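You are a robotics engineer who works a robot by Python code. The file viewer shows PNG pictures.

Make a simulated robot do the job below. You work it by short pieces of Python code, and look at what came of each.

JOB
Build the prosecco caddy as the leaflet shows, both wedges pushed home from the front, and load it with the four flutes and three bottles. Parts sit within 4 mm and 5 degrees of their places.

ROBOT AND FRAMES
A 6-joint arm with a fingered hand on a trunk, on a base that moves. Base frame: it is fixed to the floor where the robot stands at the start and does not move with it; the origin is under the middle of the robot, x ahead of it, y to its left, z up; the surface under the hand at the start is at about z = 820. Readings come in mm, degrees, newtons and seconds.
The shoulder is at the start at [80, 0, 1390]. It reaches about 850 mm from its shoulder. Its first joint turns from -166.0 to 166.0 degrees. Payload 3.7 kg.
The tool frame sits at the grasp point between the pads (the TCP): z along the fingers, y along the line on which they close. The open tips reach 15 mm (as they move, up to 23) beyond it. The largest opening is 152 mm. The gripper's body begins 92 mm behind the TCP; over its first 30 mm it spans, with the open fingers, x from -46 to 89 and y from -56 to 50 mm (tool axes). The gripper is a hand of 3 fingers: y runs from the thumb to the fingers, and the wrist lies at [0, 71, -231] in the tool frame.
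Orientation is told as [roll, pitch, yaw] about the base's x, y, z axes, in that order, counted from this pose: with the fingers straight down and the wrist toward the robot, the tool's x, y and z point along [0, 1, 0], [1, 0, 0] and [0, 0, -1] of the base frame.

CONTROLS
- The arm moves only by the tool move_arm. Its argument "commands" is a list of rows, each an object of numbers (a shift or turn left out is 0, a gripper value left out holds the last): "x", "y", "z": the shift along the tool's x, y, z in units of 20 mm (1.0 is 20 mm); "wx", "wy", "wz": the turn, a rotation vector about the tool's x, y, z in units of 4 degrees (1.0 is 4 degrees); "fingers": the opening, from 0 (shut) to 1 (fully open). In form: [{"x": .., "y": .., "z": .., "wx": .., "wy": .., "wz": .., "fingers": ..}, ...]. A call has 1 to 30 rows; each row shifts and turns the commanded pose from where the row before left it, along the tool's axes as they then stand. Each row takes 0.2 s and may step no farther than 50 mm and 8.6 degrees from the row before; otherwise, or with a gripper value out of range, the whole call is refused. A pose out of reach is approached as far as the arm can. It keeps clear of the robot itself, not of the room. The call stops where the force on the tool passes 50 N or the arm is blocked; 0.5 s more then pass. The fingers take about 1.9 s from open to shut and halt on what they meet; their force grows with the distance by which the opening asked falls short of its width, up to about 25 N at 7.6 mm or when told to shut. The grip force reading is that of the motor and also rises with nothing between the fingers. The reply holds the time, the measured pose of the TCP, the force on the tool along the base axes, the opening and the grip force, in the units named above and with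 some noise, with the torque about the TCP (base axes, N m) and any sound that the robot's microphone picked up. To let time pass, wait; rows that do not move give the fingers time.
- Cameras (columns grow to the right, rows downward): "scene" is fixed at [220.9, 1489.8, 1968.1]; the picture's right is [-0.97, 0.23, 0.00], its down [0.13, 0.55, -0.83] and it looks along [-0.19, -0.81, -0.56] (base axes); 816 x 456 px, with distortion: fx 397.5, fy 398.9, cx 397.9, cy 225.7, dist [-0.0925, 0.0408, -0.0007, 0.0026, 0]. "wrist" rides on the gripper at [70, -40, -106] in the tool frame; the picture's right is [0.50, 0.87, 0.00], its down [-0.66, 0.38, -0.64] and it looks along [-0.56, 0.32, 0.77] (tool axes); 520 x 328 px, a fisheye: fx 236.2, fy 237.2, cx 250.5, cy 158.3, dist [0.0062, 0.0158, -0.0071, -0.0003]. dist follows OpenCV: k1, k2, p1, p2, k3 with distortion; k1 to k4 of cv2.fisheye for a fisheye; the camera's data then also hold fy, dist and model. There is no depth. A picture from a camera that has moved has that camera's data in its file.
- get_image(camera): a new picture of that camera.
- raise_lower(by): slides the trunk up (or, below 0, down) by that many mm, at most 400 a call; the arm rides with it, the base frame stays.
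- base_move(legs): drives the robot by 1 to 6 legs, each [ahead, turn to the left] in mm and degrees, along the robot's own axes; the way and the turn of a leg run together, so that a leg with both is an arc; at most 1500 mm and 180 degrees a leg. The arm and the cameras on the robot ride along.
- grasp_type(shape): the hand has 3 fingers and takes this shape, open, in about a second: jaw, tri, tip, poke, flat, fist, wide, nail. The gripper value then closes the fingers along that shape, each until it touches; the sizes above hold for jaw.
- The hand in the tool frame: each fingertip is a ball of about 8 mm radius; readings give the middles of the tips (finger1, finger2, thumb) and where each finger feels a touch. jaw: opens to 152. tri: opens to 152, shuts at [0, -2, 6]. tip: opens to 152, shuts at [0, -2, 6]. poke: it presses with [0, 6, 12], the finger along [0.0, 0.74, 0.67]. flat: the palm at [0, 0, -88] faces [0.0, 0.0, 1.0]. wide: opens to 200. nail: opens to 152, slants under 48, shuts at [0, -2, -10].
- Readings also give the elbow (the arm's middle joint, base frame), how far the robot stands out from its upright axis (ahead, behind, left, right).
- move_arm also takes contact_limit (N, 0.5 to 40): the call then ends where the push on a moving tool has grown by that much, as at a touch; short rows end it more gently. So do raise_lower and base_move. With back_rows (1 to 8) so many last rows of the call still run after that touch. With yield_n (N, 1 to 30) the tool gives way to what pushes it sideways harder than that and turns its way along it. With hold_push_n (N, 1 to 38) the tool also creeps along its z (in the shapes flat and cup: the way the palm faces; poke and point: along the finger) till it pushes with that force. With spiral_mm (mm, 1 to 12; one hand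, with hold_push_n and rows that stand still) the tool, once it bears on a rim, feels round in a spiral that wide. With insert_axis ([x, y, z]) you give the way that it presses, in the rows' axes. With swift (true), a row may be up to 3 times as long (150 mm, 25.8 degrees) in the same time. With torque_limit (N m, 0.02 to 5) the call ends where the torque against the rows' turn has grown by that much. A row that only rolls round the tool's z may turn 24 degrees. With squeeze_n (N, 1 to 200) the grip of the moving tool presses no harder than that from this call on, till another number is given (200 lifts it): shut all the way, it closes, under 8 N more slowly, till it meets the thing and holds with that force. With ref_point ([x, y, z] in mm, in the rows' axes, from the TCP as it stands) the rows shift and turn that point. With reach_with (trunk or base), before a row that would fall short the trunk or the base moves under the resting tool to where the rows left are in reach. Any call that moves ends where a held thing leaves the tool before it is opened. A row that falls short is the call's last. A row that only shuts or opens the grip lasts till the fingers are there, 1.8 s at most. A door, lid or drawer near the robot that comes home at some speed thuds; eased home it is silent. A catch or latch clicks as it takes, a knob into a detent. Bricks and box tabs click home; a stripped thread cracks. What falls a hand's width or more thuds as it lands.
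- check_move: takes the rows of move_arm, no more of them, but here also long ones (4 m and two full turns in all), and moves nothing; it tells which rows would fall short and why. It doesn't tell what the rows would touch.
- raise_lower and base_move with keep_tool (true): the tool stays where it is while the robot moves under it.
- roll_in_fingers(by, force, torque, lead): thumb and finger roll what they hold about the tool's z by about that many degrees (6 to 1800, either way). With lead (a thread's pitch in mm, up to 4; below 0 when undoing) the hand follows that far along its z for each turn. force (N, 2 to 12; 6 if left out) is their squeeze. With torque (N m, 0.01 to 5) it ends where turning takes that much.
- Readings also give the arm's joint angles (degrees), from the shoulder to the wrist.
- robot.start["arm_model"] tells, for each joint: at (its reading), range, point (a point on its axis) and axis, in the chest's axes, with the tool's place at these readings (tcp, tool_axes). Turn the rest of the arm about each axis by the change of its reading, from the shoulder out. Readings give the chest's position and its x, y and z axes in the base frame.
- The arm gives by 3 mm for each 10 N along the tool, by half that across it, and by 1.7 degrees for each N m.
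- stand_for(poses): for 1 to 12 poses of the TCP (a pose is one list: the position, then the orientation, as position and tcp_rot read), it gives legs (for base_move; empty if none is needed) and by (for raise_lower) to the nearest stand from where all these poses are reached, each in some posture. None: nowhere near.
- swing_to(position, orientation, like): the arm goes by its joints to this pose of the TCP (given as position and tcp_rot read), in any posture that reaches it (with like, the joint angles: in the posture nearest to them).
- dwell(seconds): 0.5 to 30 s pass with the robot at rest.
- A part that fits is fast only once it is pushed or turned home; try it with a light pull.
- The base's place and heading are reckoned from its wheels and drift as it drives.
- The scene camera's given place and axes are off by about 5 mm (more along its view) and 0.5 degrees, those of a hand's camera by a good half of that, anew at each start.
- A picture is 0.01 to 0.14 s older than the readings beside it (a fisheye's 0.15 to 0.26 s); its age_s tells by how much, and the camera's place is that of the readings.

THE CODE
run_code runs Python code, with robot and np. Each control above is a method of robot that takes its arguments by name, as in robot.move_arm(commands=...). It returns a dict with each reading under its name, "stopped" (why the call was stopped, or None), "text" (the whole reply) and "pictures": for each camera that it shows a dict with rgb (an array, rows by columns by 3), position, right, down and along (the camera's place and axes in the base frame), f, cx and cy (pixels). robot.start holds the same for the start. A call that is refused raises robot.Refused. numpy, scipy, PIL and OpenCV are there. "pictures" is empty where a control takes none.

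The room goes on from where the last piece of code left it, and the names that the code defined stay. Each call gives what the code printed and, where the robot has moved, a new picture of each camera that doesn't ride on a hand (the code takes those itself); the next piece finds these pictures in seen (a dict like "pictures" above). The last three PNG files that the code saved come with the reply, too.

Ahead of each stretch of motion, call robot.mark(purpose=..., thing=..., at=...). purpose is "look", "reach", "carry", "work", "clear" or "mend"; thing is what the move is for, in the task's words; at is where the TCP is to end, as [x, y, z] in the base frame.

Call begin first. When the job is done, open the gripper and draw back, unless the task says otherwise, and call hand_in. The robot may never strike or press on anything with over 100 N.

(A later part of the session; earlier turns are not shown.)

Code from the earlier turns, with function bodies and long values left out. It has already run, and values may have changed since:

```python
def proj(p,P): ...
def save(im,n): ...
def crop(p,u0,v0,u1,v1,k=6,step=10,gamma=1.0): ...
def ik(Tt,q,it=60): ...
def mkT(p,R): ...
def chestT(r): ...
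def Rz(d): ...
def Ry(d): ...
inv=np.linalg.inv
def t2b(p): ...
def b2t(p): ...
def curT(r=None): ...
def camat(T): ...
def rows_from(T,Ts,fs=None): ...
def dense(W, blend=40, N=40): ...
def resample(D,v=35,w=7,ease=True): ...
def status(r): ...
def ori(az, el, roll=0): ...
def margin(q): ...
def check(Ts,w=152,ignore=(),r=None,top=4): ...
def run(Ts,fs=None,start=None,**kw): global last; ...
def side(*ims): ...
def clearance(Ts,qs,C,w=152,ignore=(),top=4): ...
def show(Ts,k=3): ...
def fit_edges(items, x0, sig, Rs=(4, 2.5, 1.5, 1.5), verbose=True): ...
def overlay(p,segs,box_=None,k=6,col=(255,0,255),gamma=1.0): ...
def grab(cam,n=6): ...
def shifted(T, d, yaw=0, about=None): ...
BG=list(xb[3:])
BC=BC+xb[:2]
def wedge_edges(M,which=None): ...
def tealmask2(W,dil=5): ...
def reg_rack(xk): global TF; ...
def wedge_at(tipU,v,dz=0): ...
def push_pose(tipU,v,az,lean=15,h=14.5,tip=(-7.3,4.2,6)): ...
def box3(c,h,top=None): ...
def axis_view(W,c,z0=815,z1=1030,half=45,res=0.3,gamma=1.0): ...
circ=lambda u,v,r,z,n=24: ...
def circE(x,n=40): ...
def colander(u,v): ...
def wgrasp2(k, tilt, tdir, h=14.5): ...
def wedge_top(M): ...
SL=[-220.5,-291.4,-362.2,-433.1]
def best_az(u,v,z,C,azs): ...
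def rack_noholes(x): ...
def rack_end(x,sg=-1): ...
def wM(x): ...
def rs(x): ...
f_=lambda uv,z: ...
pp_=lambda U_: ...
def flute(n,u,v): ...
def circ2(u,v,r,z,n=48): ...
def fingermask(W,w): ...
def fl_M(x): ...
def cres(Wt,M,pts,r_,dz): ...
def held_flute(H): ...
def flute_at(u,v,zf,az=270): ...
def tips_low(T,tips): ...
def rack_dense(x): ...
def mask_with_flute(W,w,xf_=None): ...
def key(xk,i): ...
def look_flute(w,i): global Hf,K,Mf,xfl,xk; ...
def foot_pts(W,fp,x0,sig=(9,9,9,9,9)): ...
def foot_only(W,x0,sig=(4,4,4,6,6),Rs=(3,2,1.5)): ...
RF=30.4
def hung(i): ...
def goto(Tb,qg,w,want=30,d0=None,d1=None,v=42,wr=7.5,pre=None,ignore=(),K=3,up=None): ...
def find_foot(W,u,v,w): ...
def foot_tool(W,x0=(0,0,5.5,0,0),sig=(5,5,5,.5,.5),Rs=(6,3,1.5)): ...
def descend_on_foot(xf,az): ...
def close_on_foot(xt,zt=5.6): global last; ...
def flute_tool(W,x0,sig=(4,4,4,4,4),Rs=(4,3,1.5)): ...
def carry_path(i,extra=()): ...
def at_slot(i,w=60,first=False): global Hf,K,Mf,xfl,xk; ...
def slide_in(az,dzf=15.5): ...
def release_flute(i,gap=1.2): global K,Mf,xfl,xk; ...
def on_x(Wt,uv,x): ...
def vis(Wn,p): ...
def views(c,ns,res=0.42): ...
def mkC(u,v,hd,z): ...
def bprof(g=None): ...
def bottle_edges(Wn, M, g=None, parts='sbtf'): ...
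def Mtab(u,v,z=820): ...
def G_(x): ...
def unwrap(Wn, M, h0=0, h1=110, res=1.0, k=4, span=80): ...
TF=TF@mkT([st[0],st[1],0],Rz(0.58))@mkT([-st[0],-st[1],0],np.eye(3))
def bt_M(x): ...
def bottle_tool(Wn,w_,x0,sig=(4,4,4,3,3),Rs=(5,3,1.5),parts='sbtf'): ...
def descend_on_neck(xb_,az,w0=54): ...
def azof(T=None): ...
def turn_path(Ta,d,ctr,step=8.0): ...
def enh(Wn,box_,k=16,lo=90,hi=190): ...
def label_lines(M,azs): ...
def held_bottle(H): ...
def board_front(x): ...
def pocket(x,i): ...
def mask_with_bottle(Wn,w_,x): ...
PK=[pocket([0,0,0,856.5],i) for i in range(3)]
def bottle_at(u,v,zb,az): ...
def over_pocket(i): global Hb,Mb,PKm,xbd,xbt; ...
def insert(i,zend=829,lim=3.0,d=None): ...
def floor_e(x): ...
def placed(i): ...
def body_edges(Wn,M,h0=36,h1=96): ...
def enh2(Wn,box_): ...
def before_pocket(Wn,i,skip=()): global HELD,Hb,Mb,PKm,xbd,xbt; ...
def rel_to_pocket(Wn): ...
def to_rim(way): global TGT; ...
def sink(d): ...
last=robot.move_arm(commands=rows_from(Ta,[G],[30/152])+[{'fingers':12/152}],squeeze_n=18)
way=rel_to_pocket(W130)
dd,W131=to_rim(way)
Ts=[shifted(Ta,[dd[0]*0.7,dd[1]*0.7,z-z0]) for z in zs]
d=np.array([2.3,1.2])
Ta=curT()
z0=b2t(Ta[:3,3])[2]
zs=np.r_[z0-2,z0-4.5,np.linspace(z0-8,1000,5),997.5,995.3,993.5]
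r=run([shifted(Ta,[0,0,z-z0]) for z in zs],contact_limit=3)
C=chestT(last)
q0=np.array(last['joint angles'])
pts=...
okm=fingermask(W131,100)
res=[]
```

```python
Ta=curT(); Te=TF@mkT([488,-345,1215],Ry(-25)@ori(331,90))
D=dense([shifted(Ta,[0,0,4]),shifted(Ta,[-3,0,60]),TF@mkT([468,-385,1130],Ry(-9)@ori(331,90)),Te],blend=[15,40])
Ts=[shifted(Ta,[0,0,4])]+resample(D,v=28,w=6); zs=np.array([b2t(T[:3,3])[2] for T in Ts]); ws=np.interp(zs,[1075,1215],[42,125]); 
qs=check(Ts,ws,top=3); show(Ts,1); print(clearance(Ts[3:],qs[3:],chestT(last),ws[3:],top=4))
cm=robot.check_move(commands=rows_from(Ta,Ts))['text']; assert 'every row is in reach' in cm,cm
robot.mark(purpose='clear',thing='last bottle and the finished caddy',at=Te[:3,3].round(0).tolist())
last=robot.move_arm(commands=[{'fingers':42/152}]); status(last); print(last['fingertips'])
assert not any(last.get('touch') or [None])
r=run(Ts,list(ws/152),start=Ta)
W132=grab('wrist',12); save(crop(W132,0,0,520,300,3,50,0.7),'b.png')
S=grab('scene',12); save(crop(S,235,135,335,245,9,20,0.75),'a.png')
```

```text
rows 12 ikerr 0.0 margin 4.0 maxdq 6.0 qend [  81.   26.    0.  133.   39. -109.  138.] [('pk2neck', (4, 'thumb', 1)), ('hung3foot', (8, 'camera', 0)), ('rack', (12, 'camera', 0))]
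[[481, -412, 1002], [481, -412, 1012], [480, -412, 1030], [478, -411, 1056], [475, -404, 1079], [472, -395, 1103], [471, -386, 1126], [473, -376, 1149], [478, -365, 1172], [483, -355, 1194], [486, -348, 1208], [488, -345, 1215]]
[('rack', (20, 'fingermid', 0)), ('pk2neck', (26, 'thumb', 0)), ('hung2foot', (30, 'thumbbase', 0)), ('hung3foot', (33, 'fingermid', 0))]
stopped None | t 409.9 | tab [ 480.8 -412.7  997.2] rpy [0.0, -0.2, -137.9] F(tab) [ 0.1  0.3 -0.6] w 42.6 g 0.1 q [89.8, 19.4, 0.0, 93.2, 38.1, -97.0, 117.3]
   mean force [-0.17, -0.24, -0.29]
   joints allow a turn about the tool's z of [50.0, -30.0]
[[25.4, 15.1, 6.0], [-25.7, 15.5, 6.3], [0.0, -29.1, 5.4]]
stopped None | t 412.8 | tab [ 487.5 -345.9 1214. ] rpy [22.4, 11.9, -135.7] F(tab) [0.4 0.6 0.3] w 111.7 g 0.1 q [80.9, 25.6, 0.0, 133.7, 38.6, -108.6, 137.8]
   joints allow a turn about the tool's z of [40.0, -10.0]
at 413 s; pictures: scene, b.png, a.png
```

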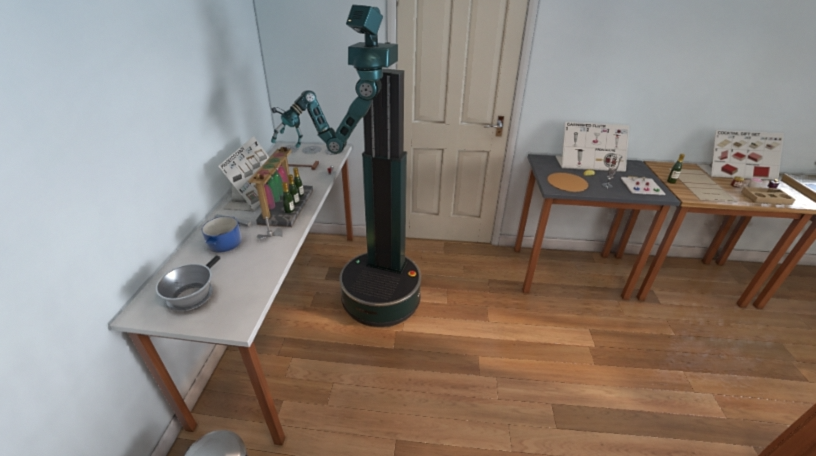

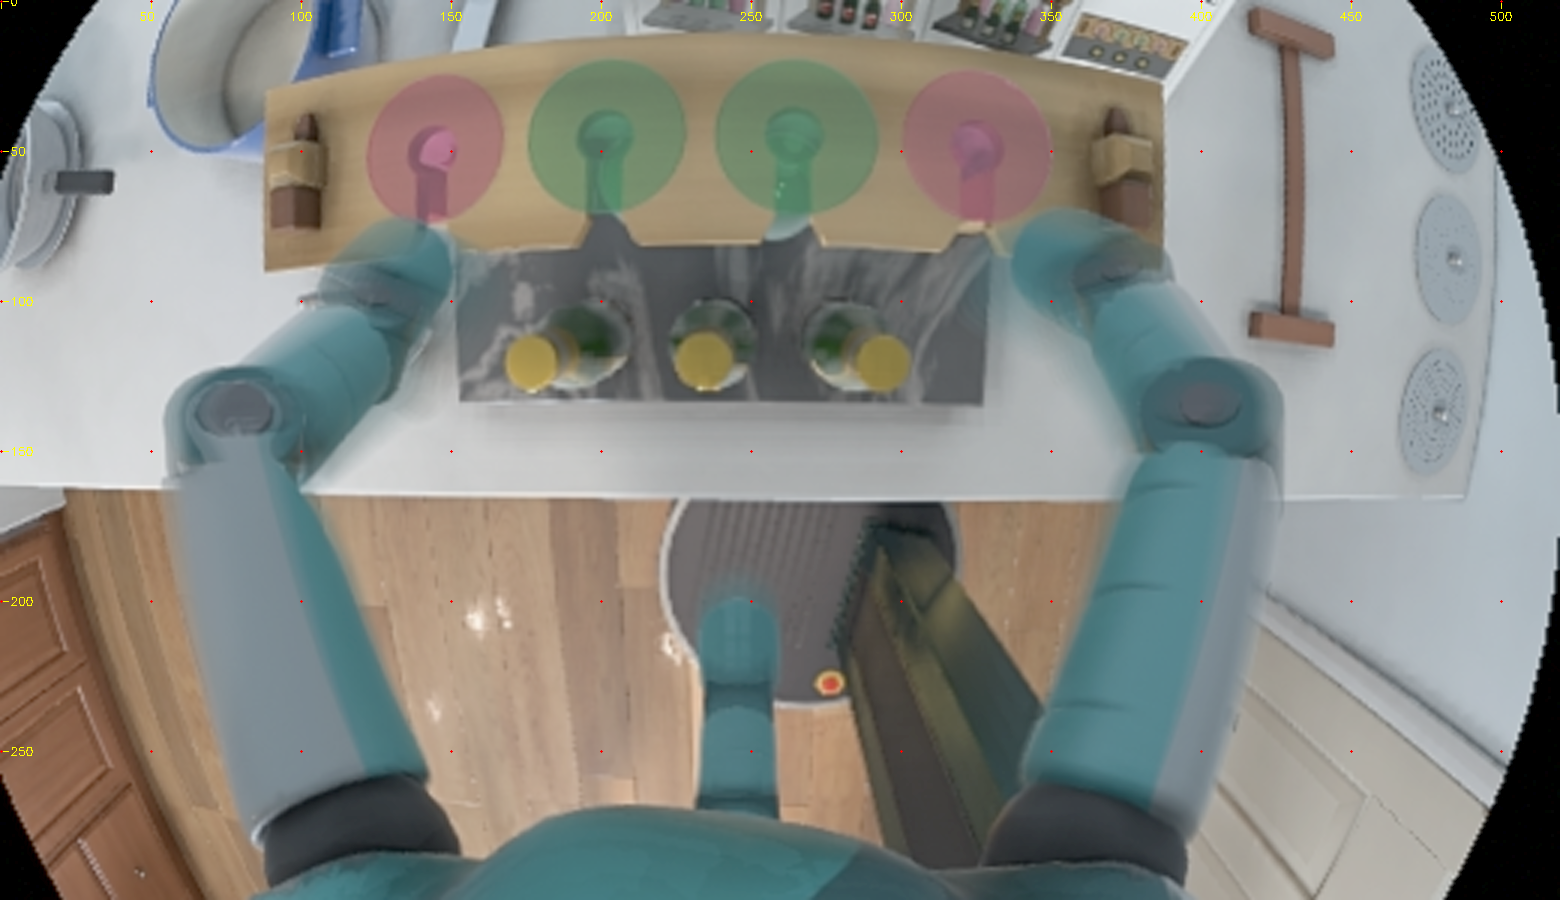

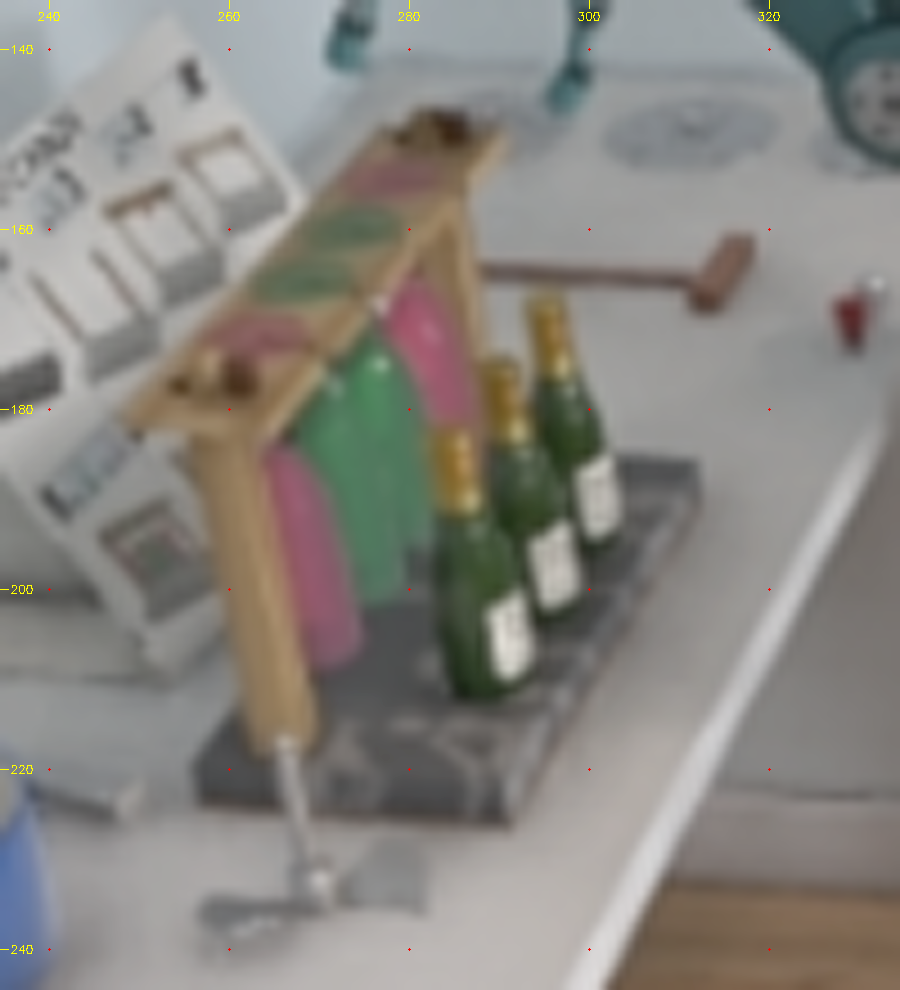

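```python
W133=grab('wrist',14); Wc=dict(W133); Wc['_ok']=fingermask(W133,125)
def board_out(x):
    M=TF@mkT([BC[0]+x[0],BC[1]+x[1],x[3]],Rz(x[2])); f=lambda a,b:(M@[a,b,0,1])[:3]; hu,hv=BG[:2]
    return [(f(-hu,-hv+4),f(-hu,-120),10),(f(-hu,120),f(-hu,hv-4),10),(f(-hu,-55),f(-hu,-30),4),(f(-hu,30),f(-hu,55),4),(f(-hu+4,-hv),f(-5,-hv),14),(f(-hu+4,hv),f(-5,hv),14)]
xB=fit_edges([(Wc,board_out)],[0,0,0,856.5],[4,4,1,2],Rs=(3,2,1.5))
xK=fit_edges([(Wc,rack_dense)],[575.1,-326.8,-90,1080.5],[5,5,1,2],Rs=(4,2,1.5))
print('rack against board',np.round([xK[0]-(BC[0]+xB[0]+BG[2]),xK[1]-(BC[1]+xB[1]),xK[2]+90-xB[2],xK[3]-xB[3]],1))
E=board_out(xB)+rack_dense(xK)
for i in range(4):
    k=key(xK,i); x=fit_edges([(Wc,lambda x:circ2(x[0],x[1],x[2],xK[3]+1.5,72))],[k[0],k[1],RF],[4,4,1],Rs=(3,2,1.5),verbose=False); E+=circ2(x[0],x[1],x[2],xK[3]+1.5,48)
    print('flute',i,'off its keyhole',(x[:2]-k[:2]).round(1),'r',x[2].round(1),'off its place over the board',np.round([x[0]-(BC[0]+xB[0]+BG[2]),x[1]-SL[i]-xB[1]],1))
for i in range(3):
    k=pocket(xB,i); x=fit_edges([(Wc,lambda x:circ2(x[0],x[1],x[2],xB[3]-30+189.5,48))],[k[0],k[1],13],[4,4,1],Rs=(3,2,1.5),verbose=False); E+=circ2(x[0],x[1],x[2],xB[3]-30+189.5,24)
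    print('bottle top',i,(x[:2]-k[:2]).round(1),'r',x[2].round(1))
save(overlay(W133,E,box_=(75,0,400,145),k=5,gamma=0.7),'b.png')
save(side(crop(W133,80,22,130,92,12,10,0.55),crop(W133,348,22,398,92,12,10,0.55)),'a.png')
```

```text
fit [  0.14  -1.62  -0.03 860.99] sd [0.22 0.21 0.08 0.52] rms px 0.24 n 54
fit [ 573.93 -328.8   -89.89 1085.49] sd [0.08 0.09 0.04 0.19] rms px 0.57 n 197
rack against board [ -1.3  -0.4   0.1 224.5]
flute 0 off its keyhole [ 1.8 -1.4] r 30.4 off its place over the board [ 0.4 -1.8]
flute 1 off its keyhole [ 0.9 -0.7] r 30.4 off its place over the board [-0.5 -1.1]
flute 2 off its keyhole [-0.1 -1.1] r 30.4 off its place over the board [-1.3 -1.5]
flute 3 off its keyhole [ 1.6 -0.4] r 30.5 off its place over the board [ 0.6 -0.8]
bottle top 0 [-2.2  1. ] r 13.3
bottle top 1 [-2.   0.4] r 13.7
bottle top 2 [-1.1 -1.1] r 13.3
at 413 s; pictures: b.png, a.png
```

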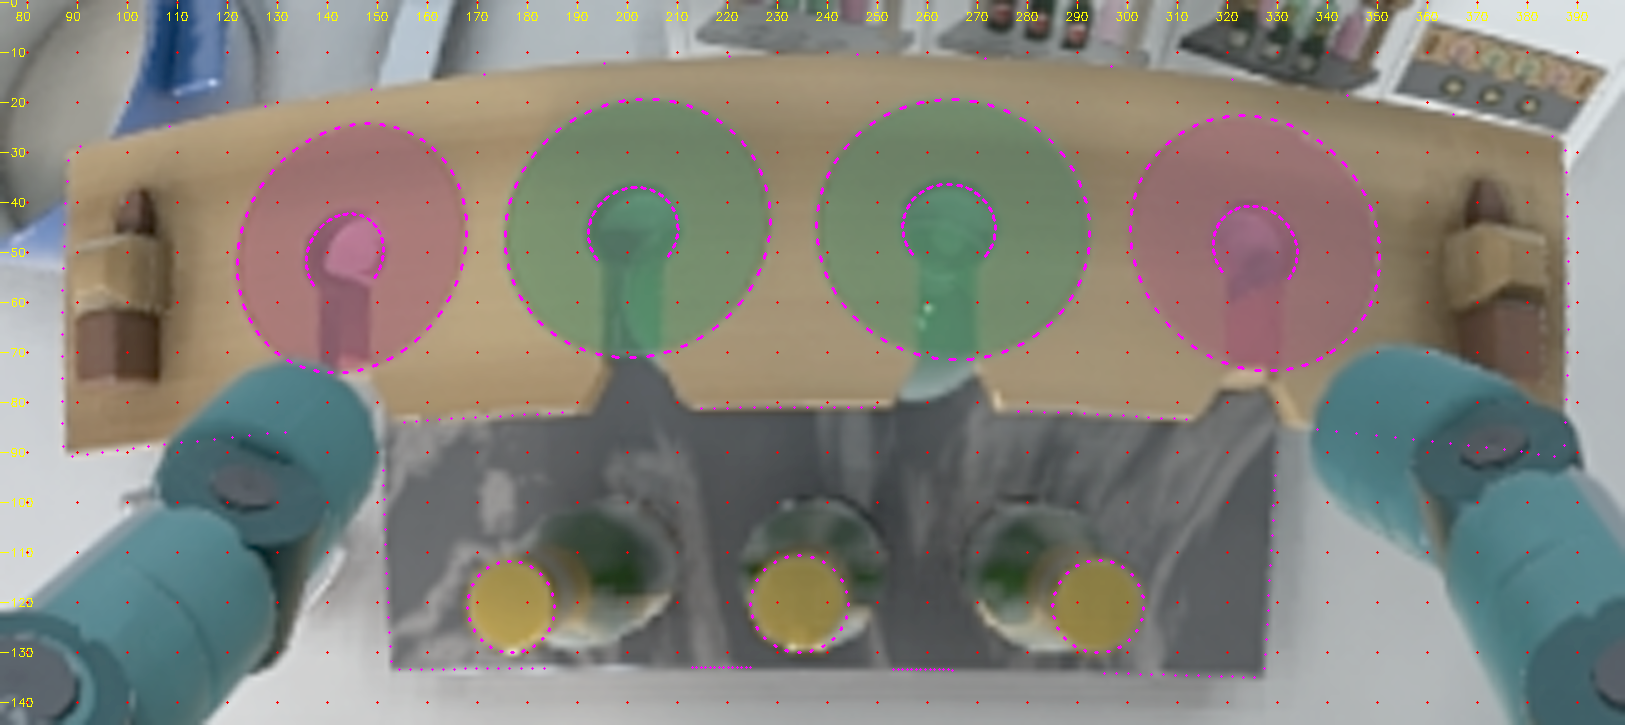

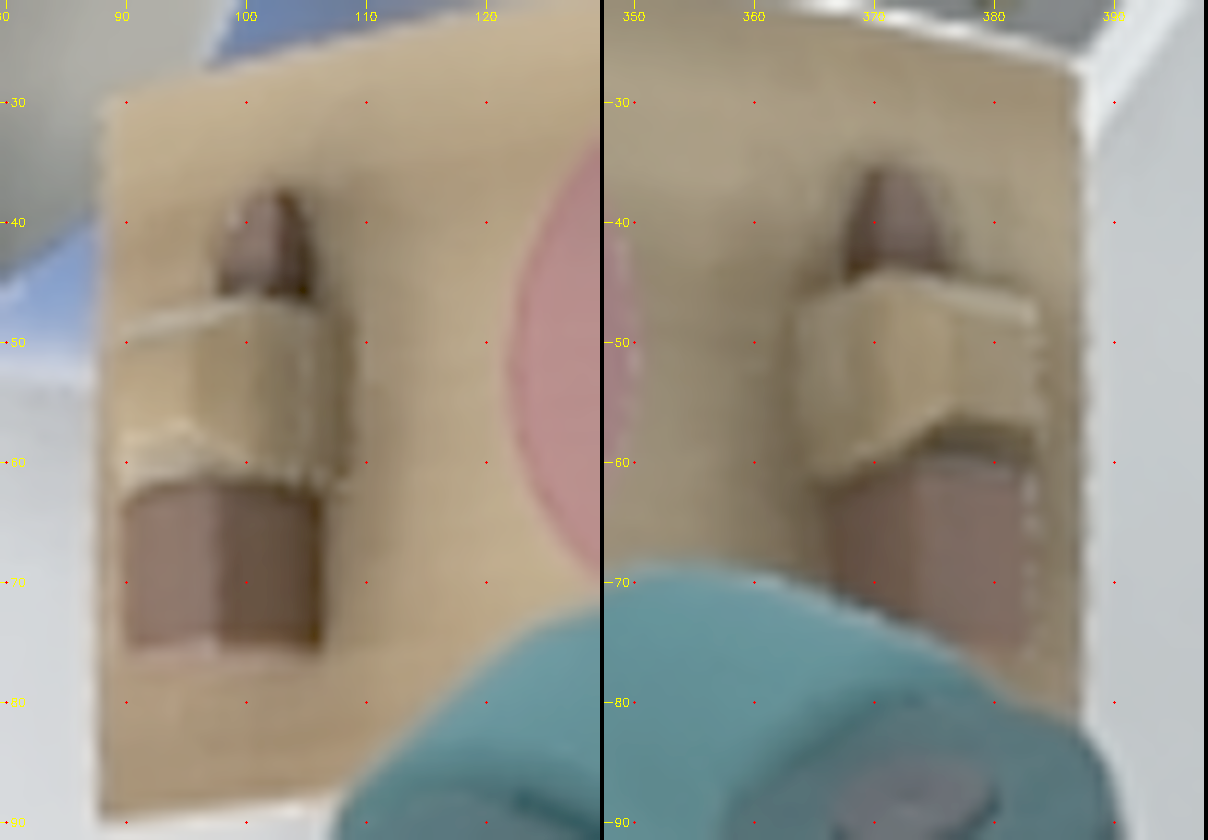

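```python
S=grab('scene',10); S0=robot.start['pictures']['scene']
save(side(crop(S0,100,125,370,355,3,50,0.8),crop(S,100,125,370,355,3,50,0.8)),'a.png')
```

```text
at 413 s; pictures: a.png
```

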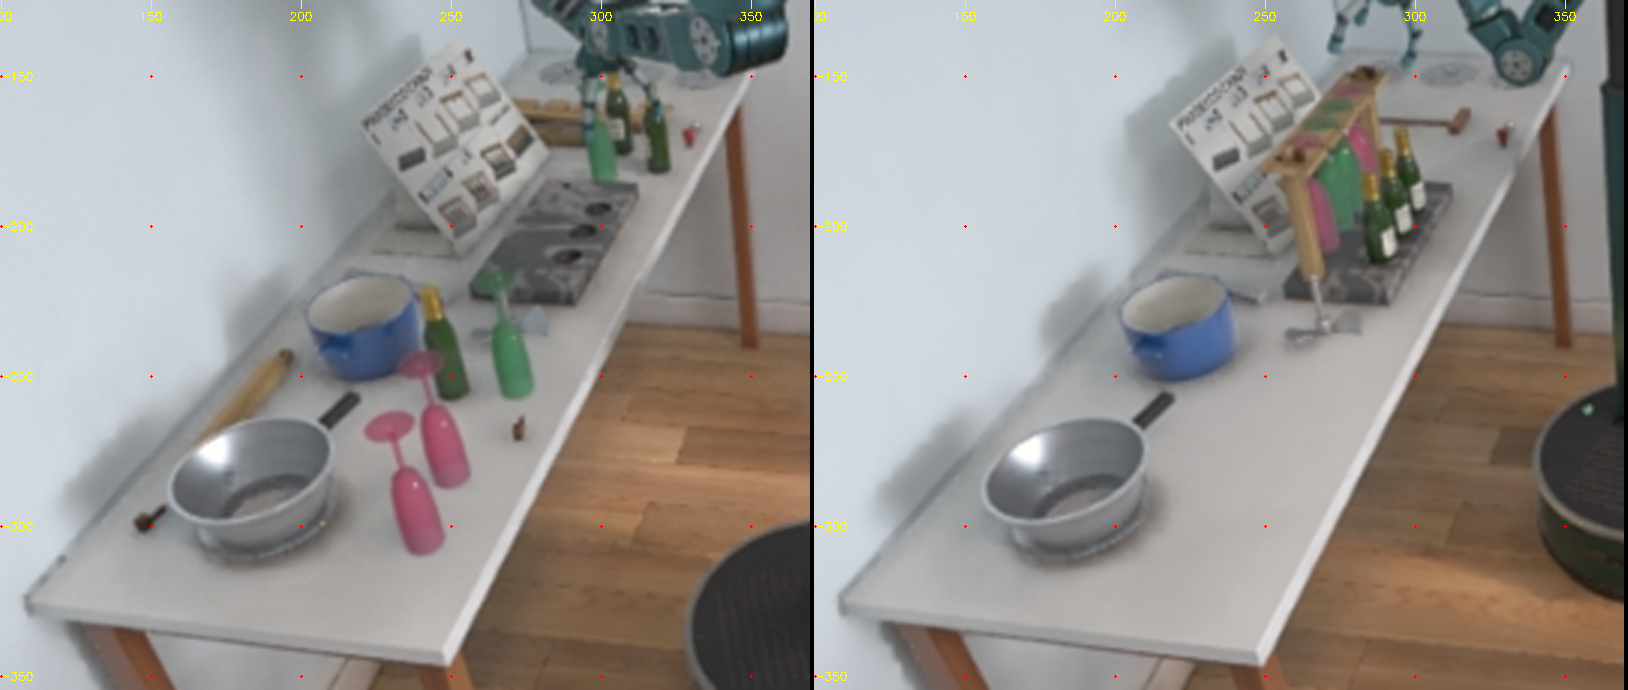

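Request:
hand_in()

```text
Handed in.
```

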